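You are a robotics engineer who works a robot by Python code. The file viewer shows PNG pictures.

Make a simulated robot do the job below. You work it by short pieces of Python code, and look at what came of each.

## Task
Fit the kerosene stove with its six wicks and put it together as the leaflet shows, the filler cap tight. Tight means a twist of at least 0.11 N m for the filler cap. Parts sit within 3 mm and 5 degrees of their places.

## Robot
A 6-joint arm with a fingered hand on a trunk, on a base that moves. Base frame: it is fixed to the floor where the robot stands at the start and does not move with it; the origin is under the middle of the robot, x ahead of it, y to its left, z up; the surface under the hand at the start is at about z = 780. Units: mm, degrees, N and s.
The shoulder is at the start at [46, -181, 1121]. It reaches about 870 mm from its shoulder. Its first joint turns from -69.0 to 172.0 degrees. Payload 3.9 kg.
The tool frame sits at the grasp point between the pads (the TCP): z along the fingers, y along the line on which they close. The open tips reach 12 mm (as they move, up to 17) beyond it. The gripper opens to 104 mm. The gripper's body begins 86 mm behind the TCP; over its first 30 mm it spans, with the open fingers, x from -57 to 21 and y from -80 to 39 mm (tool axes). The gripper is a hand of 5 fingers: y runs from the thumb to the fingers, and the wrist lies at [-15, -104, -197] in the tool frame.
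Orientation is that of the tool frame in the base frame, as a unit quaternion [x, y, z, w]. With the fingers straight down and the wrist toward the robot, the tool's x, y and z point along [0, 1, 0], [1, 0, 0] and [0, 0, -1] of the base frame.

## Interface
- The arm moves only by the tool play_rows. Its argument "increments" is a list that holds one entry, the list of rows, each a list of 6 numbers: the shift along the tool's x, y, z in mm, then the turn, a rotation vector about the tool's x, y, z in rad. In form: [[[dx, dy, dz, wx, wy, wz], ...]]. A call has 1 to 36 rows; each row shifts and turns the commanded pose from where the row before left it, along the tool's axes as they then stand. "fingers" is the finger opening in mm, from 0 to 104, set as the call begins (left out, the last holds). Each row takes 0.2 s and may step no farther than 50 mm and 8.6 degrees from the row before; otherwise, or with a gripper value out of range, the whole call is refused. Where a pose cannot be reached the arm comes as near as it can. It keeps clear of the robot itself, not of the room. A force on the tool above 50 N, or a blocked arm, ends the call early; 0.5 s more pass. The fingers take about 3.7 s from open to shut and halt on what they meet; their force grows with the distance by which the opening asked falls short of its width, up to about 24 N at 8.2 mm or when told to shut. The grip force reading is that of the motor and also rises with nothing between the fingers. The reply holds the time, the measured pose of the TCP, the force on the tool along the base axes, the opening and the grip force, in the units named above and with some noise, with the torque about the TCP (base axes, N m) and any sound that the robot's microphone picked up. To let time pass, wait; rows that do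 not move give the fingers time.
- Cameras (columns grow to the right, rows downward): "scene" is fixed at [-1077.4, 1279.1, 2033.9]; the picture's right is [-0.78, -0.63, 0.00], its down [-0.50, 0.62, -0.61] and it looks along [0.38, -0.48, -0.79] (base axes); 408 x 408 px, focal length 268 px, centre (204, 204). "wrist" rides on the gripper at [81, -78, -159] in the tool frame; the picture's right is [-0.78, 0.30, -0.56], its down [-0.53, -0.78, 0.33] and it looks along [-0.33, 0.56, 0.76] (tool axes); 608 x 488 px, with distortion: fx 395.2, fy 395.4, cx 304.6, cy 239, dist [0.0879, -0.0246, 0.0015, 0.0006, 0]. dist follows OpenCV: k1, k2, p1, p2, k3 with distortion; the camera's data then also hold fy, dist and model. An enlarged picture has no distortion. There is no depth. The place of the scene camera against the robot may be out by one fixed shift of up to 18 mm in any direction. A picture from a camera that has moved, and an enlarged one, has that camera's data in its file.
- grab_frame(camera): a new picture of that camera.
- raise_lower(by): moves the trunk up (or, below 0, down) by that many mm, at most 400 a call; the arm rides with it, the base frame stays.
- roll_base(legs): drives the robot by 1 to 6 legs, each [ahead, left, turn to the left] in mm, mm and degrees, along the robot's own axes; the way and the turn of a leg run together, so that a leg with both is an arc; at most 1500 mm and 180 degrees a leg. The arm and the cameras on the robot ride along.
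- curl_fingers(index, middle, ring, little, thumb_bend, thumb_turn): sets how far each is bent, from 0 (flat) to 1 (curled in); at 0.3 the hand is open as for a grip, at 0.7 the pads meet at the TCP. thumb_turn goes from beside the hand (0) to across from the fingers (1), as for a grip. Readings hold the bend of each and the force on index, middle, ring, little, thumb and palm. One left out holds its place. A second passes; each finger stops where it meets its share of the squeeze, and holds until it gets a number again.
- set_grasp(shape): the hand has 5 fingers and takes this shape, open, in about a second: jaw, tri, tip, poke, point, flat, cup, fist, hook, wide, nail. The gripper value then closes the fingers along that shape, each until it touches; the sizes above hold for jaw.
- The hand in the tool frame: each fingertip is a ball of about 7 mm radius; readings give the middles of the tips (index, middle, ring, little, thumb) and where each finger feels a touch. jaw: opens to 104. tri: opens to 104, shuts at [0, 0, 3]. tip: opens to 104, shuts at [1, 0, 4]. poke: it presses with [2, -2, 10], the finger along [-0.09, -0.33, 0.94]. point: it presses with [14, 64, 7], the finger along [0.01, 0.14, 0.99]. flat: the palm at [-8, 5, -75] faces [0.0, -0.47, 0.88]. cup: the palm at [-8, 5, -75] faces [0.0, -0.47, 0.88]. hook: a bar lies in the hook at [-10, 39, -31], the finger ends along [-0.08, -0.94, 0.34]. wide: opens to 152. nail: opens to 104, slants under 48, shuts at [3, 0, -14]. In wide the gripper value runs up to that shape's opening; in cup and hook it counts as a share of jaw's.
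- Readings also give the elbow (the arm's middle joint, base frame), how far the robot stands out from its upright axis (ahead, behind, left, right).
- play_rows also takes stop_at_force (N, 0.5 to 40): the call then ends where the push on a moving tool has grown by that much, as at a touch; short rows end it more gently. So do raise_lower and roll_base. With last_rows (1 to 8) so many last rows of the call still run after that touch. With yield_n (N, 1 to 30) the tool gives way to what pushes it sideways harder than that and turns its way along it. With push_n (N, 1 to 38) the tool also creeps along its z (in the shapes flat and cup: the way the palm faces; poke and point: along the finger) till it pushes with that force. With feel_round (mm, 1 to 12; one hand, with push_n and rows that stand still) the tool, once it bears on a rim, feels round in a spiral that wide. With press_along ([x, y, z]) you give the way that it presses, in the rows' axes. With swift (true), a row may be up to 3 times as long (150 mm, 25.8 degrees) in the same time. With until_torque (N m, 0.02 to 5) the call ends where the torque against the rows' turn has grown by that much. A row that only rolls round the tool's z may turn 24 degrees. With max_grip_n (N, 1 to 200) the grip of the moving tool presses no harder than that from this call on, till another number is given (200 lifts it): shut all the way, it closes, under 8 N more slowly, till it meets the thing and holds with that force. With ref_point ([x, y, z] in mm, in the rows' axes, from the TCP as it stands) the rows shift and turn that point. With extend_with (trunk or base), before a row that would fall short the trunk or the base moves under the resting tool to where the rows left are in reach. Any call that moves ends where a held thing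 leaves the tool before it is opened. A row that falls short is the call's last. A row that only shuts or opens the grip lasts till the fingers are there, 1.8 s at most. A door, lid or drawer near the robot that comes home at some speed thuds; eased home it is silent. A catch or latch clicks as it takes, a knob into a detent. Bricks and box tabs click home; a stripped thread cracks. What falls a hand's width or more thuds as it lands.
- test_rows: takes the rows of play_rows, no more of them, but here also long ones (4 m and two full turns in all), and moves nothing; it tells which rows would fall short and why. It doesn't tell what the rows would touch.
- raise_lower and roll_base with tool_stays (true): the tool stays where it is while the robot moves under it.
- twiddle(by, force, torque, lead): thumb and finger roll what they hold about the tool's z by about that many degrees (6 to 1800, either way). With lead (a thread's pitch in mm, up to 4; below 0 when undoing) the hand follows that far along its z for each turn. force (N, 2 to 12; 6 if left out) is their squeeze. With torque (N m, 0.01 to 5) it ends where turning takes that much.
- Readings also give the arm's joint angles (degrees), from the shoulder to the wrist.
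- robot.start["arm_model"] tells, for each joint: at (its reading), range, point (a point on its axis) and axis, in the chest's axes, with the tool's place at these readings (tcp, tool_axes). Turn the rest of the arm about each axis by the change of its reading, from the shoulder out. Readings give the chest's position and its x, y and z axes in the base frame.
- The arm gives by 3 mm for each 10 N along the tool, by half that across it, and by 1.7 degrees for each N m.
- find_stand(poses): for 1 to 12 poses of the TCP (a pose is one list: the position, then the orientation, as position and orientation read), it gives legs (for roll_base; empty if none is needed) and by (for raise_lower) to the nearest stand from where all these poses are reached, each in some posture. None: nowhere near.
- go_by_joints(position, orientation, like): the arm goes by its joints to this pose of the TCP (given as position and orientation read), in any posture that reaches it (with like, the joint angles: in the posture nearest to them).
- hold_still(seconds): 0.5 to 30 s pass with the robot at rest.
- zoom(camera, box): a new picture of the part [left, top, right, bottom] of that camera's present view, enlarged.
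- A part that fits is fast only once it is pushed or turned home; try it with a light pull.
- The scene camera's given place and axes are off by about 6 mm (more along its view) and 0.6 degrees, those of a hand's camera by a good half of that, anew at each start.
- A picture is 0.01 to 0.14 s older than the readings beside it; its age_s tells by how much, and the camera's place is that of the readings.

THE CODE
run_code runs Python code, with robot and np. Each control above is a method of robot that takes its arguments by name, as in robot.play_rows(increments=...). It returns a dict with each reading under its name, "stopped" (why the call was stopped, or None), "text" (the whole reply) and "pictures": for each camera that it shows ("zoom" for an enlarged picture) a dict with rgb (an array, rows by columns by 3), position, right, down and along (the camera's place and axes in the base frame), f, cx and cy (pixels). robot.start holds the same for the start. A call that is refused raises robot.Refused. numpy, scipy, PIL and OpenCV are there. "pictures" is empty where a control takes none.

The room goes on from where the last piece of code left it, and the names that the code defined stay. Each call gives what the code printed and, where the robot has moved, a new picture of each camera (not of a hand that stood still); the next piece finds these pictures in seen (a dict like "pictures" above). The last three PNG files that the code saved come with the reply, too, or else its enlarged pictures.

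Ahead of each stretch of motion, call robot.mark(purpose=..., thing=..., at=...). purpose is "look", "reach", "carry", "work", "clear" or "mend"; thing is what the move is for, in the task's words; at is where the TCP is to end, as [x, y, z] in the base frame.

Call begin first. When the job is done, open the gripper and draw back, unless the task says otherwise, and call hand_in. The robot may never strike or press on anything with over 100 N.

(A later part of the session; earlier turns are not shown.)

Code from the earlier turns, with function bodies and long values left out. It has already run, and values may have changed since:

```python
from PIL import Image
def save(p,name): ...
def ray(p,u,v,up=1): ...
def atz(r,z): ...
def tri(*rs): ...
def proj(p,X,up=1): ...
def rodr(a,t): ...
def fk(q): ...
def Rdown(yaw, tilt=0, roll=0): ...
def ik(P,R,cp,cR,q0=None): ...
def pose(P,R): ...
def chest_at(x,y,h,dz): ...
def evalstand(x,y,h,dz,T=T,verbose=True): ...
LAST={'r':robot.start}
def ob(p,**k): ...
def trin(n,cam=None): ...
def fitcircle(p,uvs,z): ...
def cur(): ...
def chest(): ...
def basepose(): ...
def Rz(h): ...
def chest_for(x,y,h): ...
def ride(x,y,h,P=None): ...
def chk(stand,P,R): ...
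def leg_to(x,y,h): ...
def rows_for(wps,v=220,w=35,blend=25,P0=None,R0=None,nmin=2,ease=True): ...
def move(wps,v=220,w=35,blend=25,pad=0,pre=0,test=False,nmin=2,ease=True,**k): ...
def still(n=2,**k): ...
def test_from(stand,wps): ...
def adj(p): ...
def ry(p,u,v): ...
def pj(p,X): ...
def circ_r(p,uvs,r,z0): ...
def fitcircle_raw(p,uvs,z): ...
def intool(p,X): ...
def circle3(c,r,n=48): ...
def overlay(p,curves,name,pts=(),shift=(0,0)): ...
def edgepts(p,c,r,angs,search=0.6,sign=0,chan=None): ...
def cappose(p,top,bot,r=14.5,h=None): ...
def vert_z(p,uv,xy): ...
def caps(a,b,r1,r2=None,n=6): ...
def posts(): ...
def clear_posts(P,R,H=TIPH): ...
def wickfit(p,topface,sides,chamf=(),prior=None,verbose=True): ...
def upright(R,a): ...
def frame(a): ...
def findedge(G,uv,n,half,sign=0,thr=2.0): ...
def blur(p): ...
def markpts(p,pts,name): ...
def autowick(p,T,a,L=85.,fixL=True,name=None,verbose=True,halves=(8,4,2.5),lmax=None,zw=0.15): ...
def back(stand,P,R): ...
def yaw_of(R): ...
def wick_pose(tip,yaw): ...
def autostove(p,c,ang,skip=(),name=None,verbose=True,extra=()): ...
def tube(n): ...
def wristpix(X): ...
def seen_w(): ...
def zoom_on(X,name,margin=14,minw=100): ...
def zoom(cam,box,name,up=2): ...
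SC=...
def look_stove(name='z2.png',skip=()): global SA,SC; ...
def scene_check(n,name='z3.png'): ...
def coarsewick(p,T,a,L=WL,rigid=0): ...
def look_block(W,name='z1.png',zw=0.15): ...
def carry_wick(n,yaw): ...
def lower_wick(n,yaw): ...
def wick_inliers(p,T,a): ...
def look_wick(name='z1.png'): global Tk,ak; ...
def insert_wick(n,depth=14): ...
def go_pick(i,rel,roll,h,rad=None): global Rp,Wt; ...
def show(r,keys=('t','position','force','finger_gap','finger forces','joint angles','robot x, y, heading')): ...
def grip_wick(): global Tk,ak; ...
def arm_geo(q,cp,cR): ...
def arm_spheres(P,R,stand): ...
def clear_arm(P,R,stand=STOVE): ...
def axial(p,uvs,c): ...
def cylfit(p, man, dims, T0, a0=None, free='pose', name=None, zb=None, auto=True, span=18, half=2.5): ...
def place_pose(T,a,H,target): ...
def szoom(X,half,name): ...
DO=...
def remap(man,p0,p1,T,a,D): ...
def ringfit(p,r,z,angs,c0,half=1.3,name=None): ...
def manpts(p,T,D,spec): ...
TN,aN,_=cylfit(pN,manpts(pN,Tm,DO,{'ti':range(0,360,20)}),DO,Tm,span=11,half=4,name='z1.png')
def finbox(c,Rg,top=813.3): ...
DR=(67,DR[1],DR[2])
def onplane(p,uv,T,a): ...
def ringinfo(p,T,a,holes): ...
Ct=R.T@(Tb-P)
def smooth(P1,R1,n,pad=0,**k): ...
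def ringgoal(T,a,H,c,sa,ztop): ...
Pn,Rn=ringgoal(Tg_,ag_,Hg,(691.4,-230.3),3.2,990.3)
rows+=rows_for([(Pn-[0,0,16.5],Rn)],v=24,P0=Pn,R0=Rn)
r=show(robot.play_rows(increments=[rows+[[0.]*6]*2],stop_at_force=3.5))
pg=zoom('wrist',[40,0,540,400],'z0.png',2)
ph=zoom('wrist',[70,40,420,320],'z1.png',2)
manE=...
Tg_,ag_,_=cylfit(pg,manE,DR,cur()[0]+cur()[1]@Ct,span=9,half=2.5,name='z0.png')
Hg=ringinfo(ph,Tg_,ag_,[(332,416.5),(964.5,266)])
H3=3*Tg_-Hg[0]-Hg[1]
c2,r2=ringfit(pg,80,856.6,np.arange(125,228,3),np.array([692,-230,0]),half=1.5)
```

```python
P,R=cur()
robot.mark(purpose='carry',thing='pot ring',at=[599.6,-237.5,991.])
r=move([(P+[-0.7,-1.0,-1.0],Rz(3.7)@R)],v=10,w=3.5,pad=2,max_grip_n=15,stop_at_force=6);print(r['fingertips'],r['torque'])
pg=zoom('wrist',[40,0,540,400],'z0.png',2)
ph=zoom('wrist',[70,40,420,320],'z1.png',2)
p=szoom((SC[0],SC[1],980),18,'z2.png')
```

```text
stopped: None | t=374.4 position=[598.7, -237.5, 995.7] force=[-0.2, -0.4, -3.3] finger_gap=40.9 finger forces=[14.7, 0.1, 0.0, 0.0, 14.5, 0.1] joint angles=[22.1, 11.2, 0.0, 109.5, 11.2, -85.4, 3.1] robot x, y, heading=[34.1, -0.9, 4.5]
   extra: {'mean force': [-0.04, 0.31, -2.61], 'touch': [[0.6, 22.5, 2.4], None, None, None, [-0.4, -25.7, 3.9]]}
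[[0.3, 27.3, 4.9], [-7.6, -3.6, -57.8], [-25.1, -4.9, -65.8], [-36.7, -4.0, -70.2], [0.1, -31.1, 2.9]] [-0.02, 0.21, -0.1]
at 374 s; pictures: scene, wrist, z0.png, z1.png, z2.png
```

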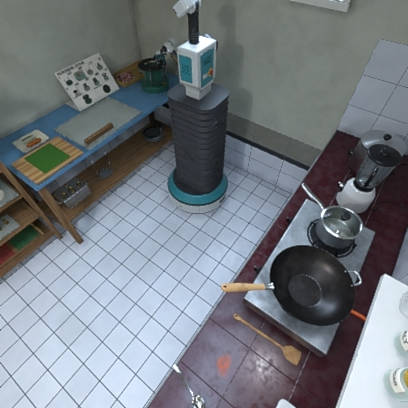

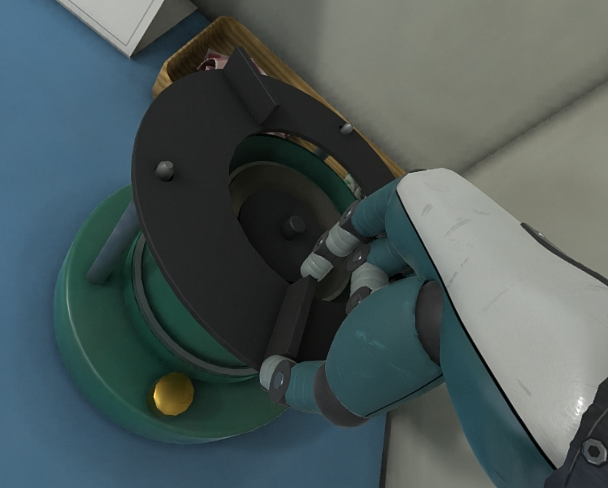

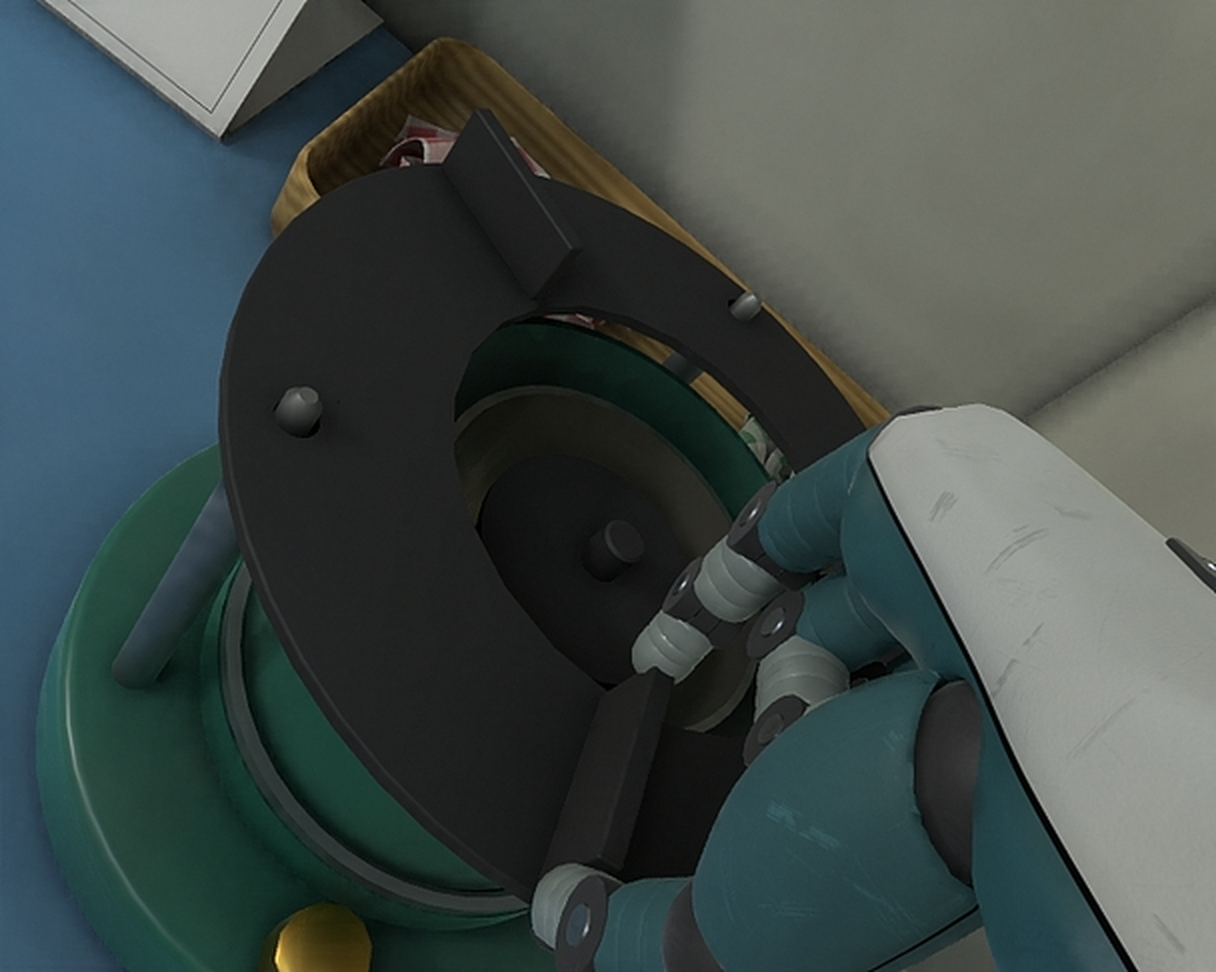

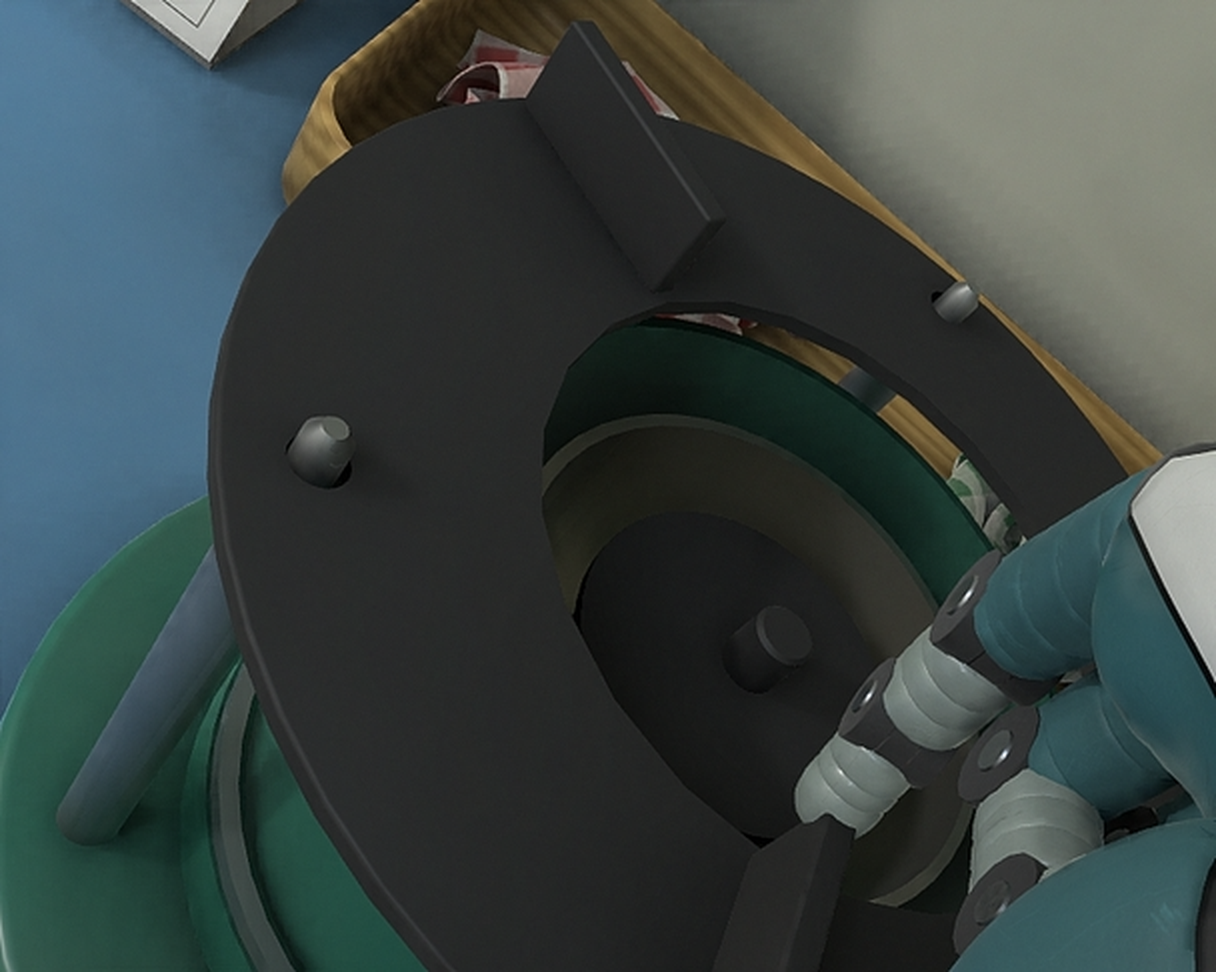

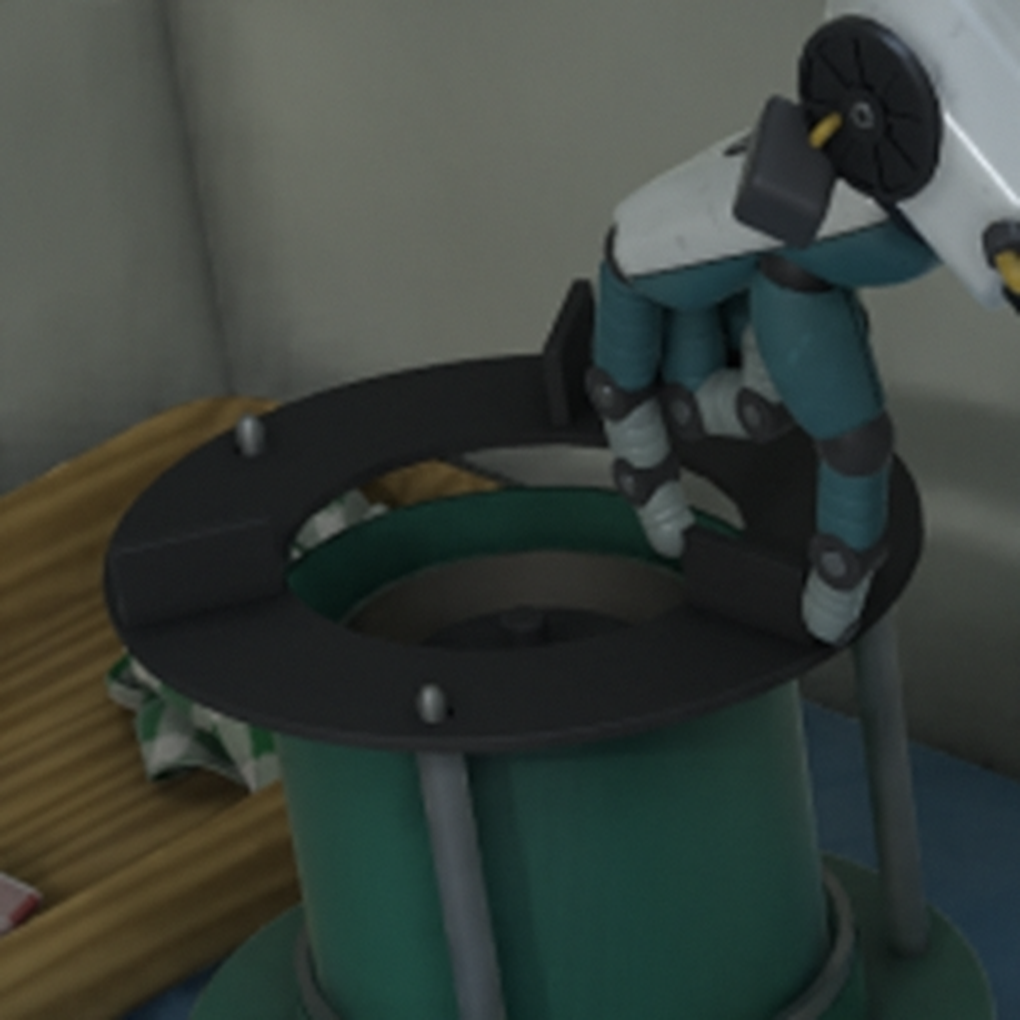

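```python
P,R=cur()
r=move([(P+[0,0,-4.5],Rz(-0.8)@R)],v=8,w=3,pad=2,stop_at_force=3);print(r['fingertips'],r['torque'])
pg=zoom('wrist',[40,0,540,400],'z0.png',2)
p=szoom((SC[0],SC[1],980),18,'z2.png')
```

```text
stopped: None | t=376.3 position=[598.6, -236.7, 992.7] force=[-0.2, 0.8, -0.9] finger_gap=40.8 finger forces=[14.6, 0.0, 0.0, 0.1, 15.0, 0.1] joint angles=[21.7, 10.9, 0.0, 109.3, 10.5, -84.7, 3.6] robot x, y, heading=[34.1, -0.9, 4.5]
   extra: {'mean force': [0.04, 0.66, -1.02], 'touch': [[-0.2, 22.4, 3.4], None, None, None, [0.2, -26.0, 4.0]]}
[[0.3, 27.3, 4.9], [-7.6, -3.6, -57.8], [-25.1, -4.9, -65.8], [-36.7, -4.0, -70.2], [0.1, -31.1, 2.9]] [-0.01, 0.21, -0.04]
at 376 s; pictures: scene, wrist, z0.png, z2.png
```

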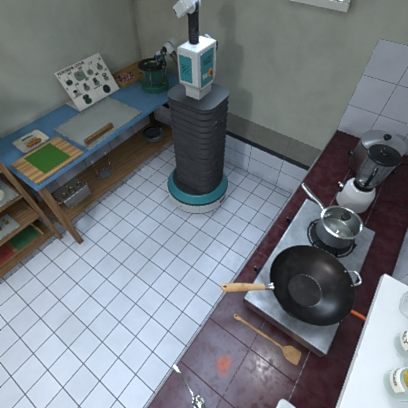

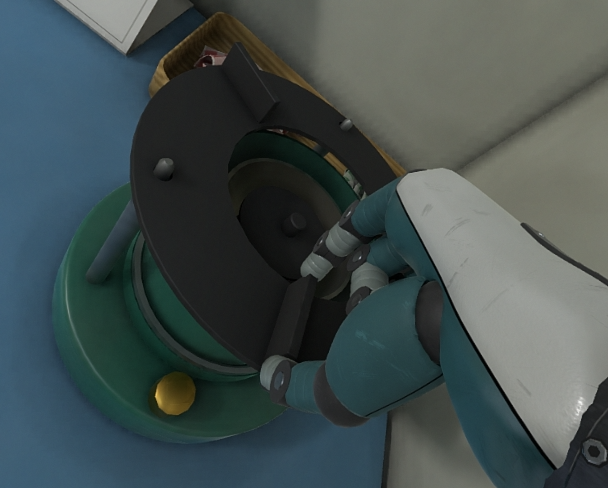

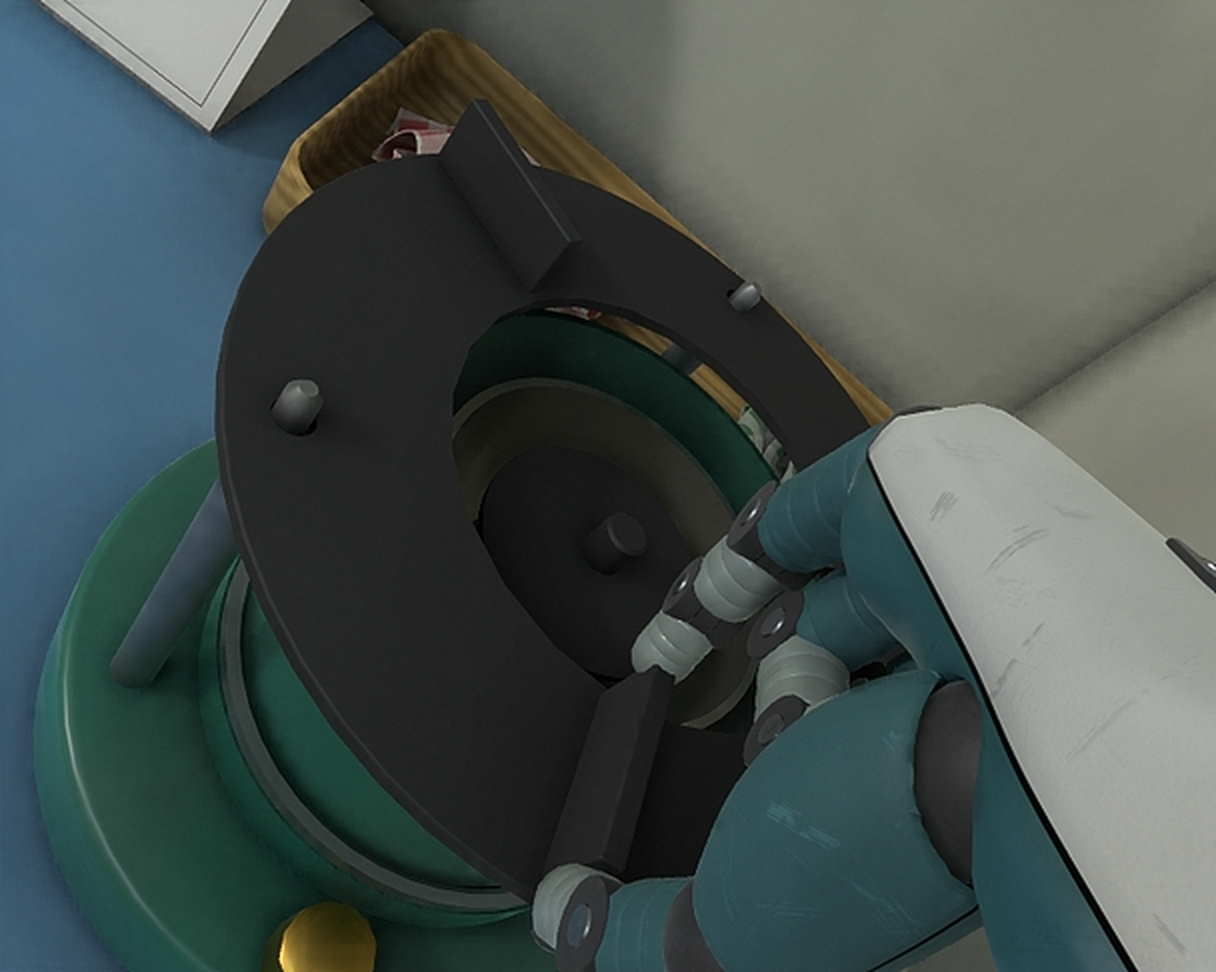

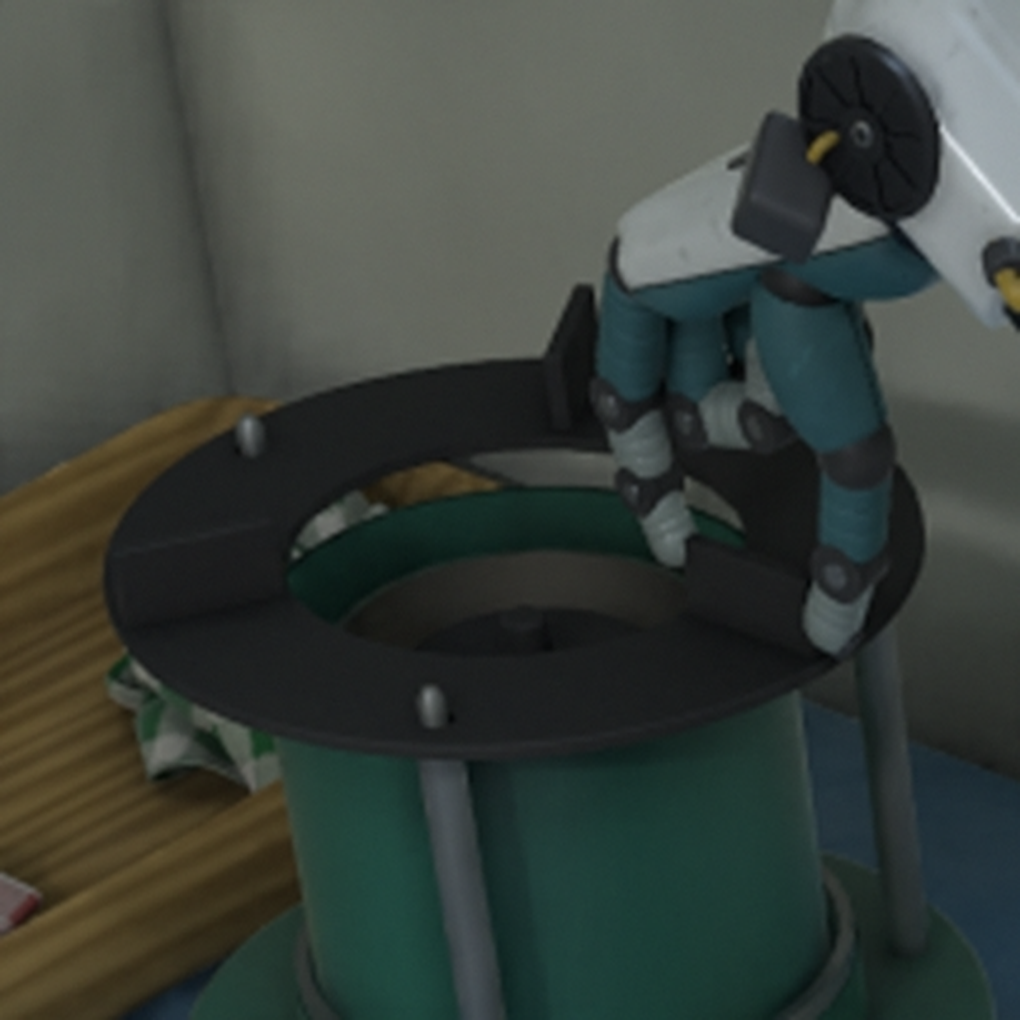

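```python
P,R=cur();Pe=np.array([555,-285,1115.])
wp=[(P+[0,0,45],None),(Pe,Rdown(3,-6))]
t=move(wp,test=True)
robot.mark(purpose='clear',thing='pot ring',at=[float(x) for x in Pe])
if 'every row' in t['text']:
    r=move(wp,pre=4,v=120,blend=15,fingers=80)
    RT=np.array([691.5,-230.3,974.5])
    pk=zoom_on(np.vstack([circle3(RT+[0,0,20],122),circle3(RT-[0,0,150],128)]),'z1.png')
    p=szoom((SC[0],SC[1],900),21,'z2.png')
```

```text
5 every row is in reach
fingertips at the last pose, as now bent (base frame): [[582.0, -284.0, 1113.0], [546.0, -293.0, 1171.0], [545.0, -311.0, 1179.0], [545.0, -323.0, 1183.0], [524.0, -287.0, 1108.0]]
stopped: None | t=380.0 position=[553.7, -284.5, 1114.5] force=[-0.5, -0.8, 0.5] finger_gap=81.7 finger forces=[0.0, 0.0, 0.1, 0.0, 0.0, 0.0] joint angles=[29.8, 27.6, 0.0, 122.7, 26.7, -105.5, 15.8] robot x, y, heading=[34.1, -0.9, 4.5]
at 380 s; pictures: scene, wrist, z1.png, z2.png
```

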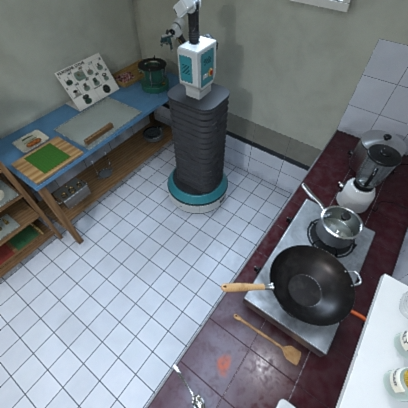

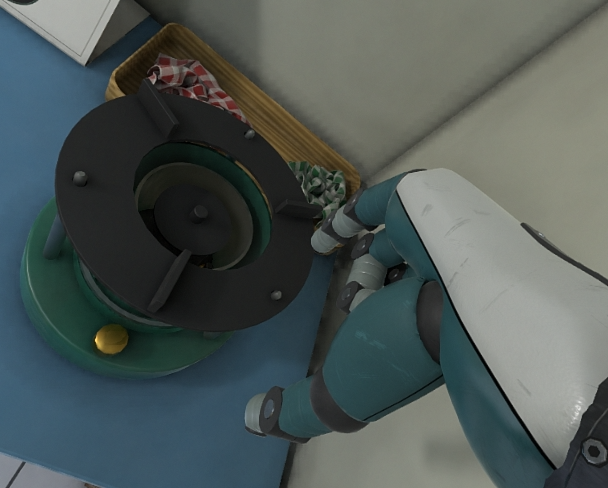

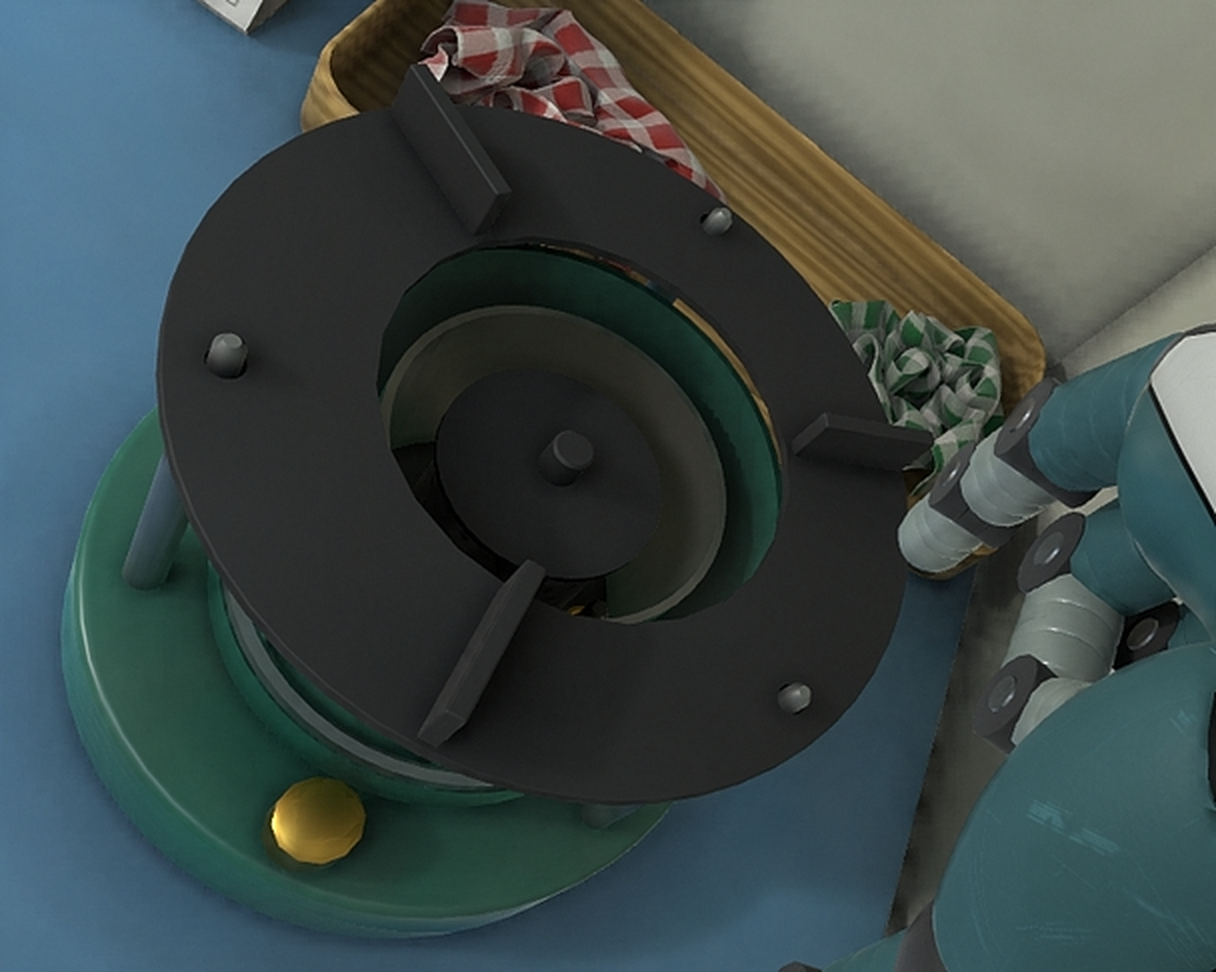

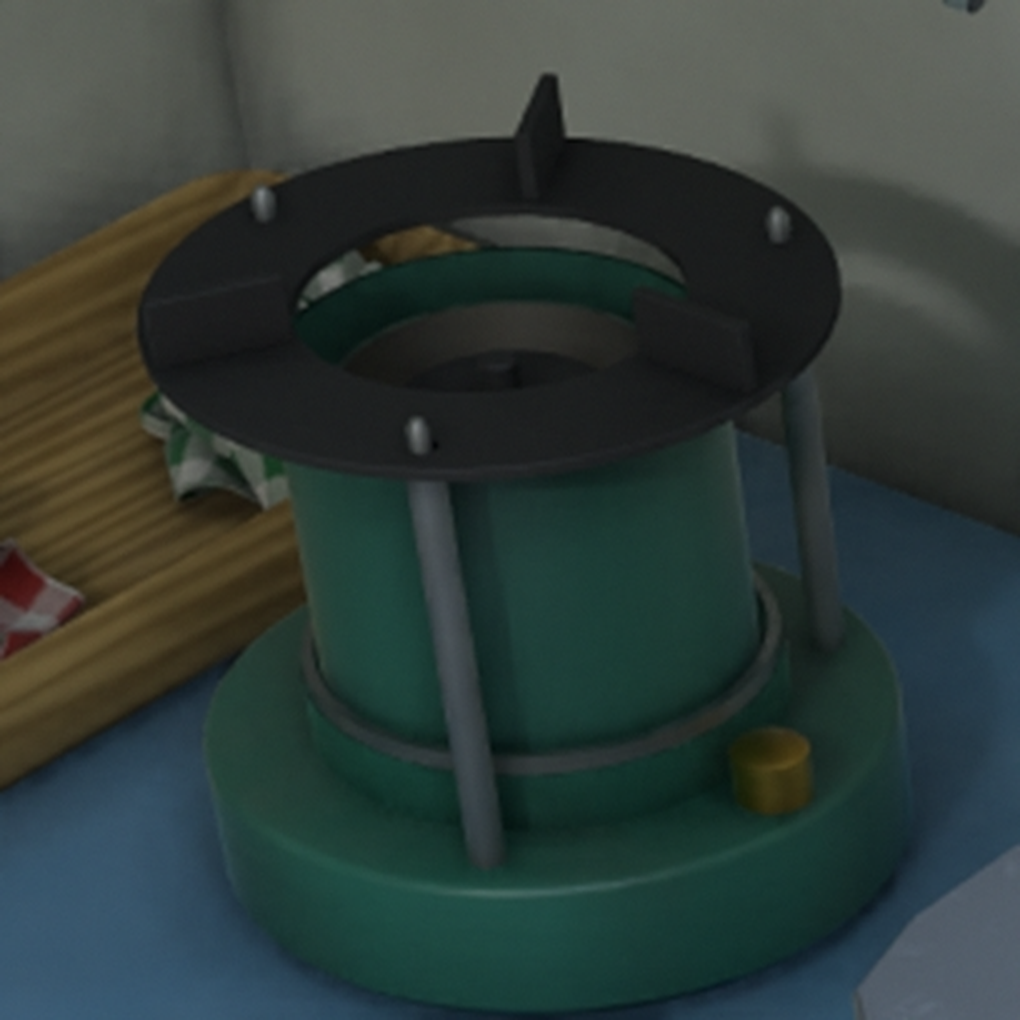

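```python
Tr,ar,_=cylfit(pk,{'to':[(340,120),(250,172),(185,250),(520,112),(620,143),(780,255),(860,360),(900,610),(850,715),(760,777)],'bo':[(160,420),(200,545),(280,660),(390,745),(520,793)]},DR,RT,span=9,half=2)
To,ao,_=cylfit(pk,{'ti':[(440,331),(520,312),(610,333),(690,410),(721,500),(700,580)]},DO,TN,span=12,half=1.5,free='pos')
print('lid knob top',atz(ry(pk,573,450),953.5+To[2]-944.7),'lid disc',fitcircle(pk,[(530,371),(470,385),(438,440),(600,389),(650,450),(660,510),(630,565),(575,577)],937.7+To[2]-944.7))
a=robot.start['pictures']['scene']['rgb'];b=robot.grab_frame(camera='scene')['pictures']['scene']['rgb']
Image.fromarray(np.hstack([a[20:250,0:240],b[20:250,0:240]])).resize((1680,805),Image.LANCZOS).save('z1.png')
p=zoom('scene',[52,50,150,150],'z2.png',2.5)
```

```text
top [ 688.8 -229.8  977.2] tilt [0.  0.1] bottom [ 688.8 -229.8  972.6] dims [67.0, 118.06, 4.55] in tool [ 46.6 122.9 151.1] med 0.1 83
top [ 684.4 -230.5  955.7] tilt [0. 0.] bottom [ 684.4 -230.5  861.5] dims [55.94, 58.96, 94.16] in tool [ 46.1 116.2 172.1] med 0.084 33
lid knob top [ 682.5 -227.9  964.5] lid disc (array([ 683.9, -228.3]), np.float64(37.63), 0.67)
at 380 s; pictures: z1.png, z2.png
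```

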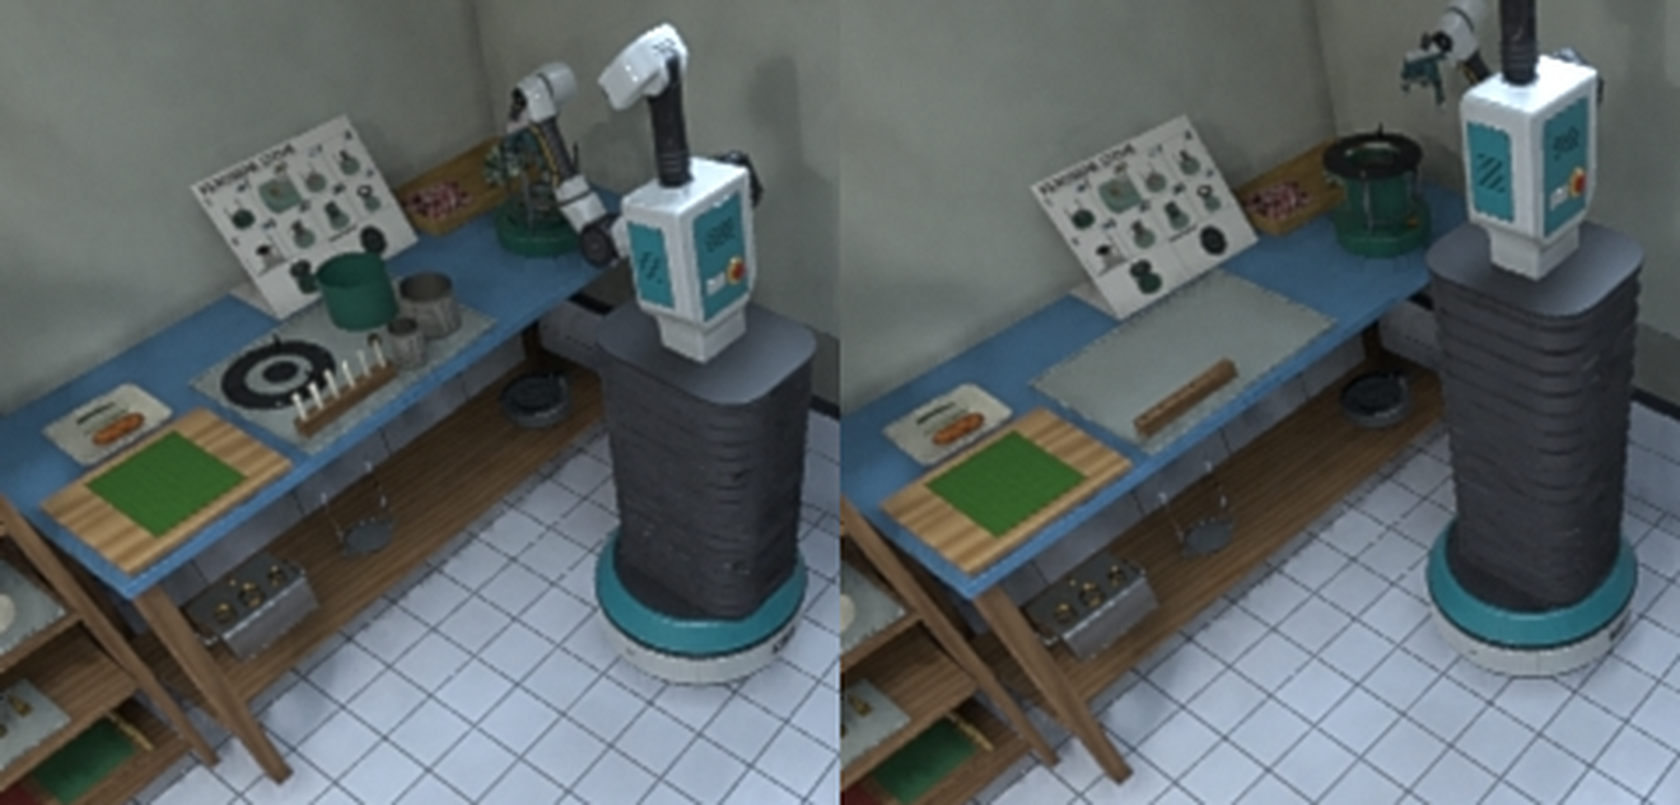

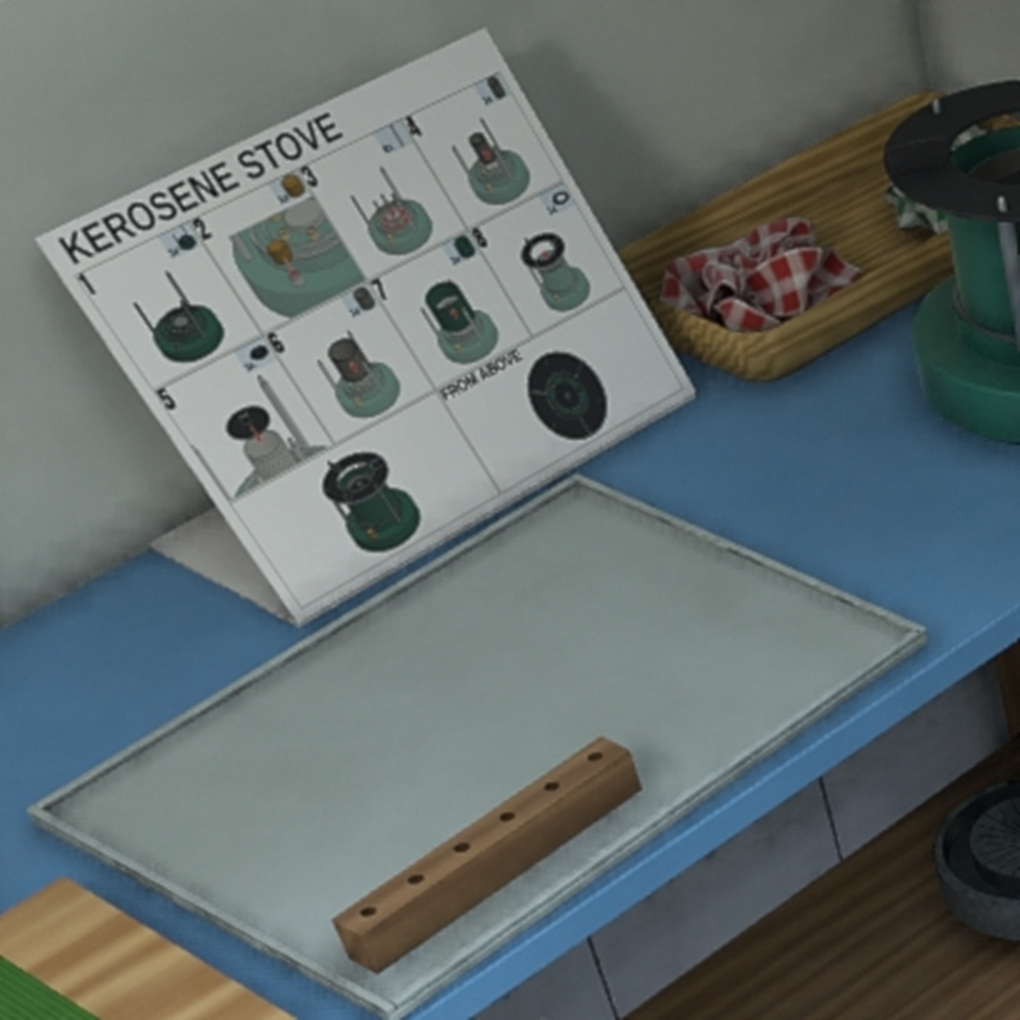

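```python
pm=zoom_on(circle3(np.array([690.5,-230,945.]),64),'z1.png',margin=8)
C=np.array([690.3,-229.6,945.5])
overlay(pm,[circle3(C,55.94),circle3(C,58.96),circle3(C-[0,0,7],38.5),circle3(C+[0,0,10],74.1)],'z2.png')
```

```text
at 380 s; pictures: z1.png, z2.png
```

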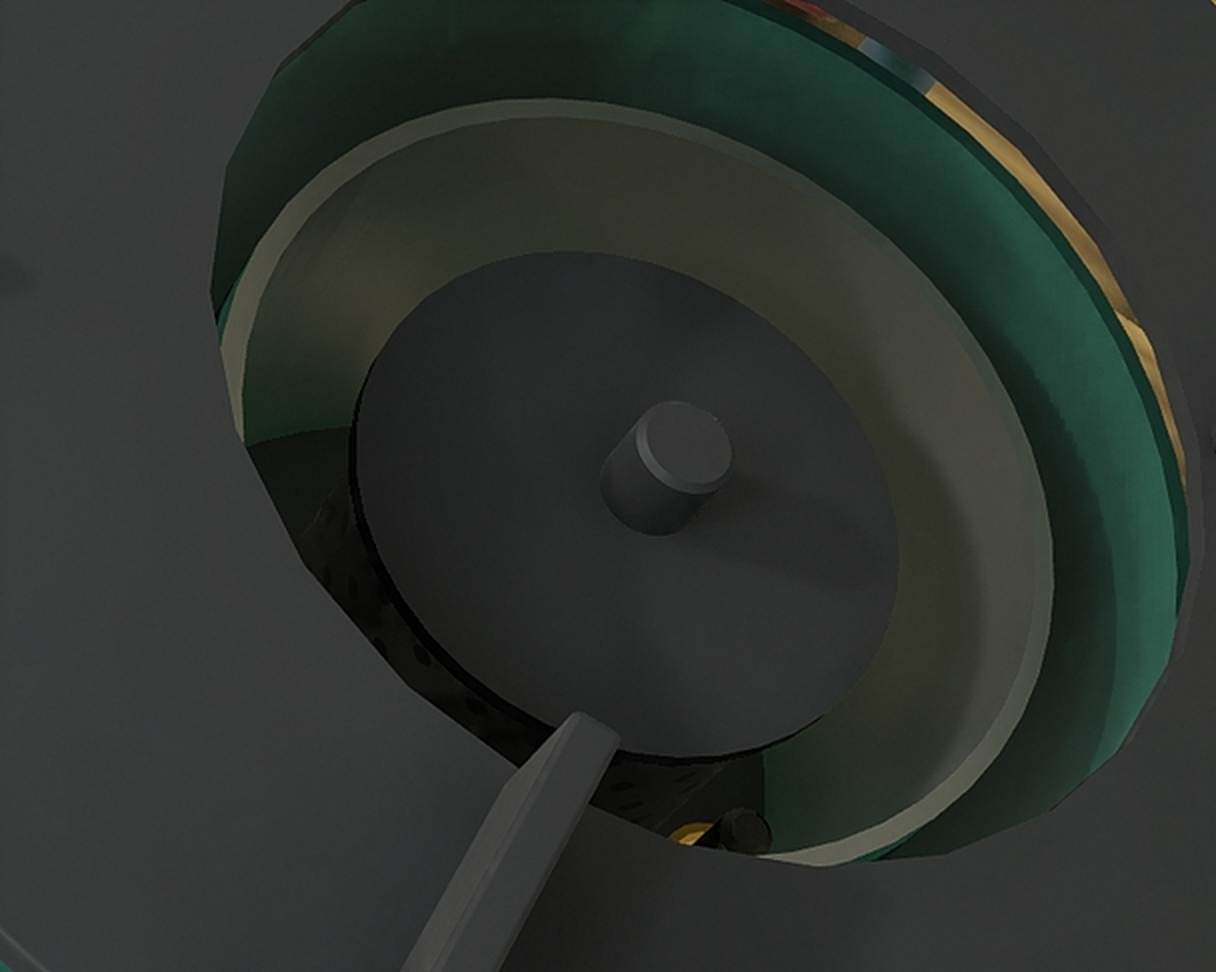

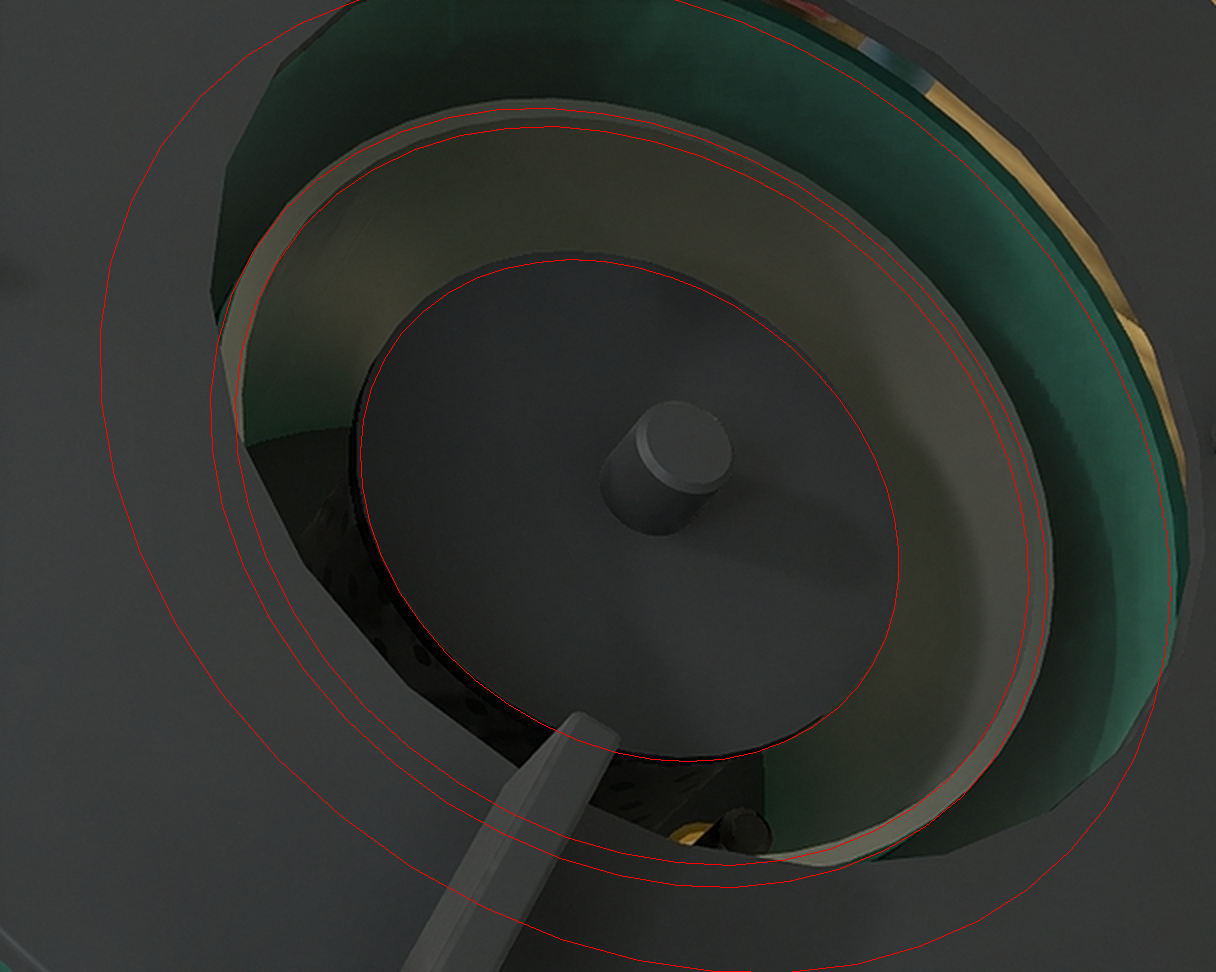

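Request:
hand_in()

```text
Handed in.
```

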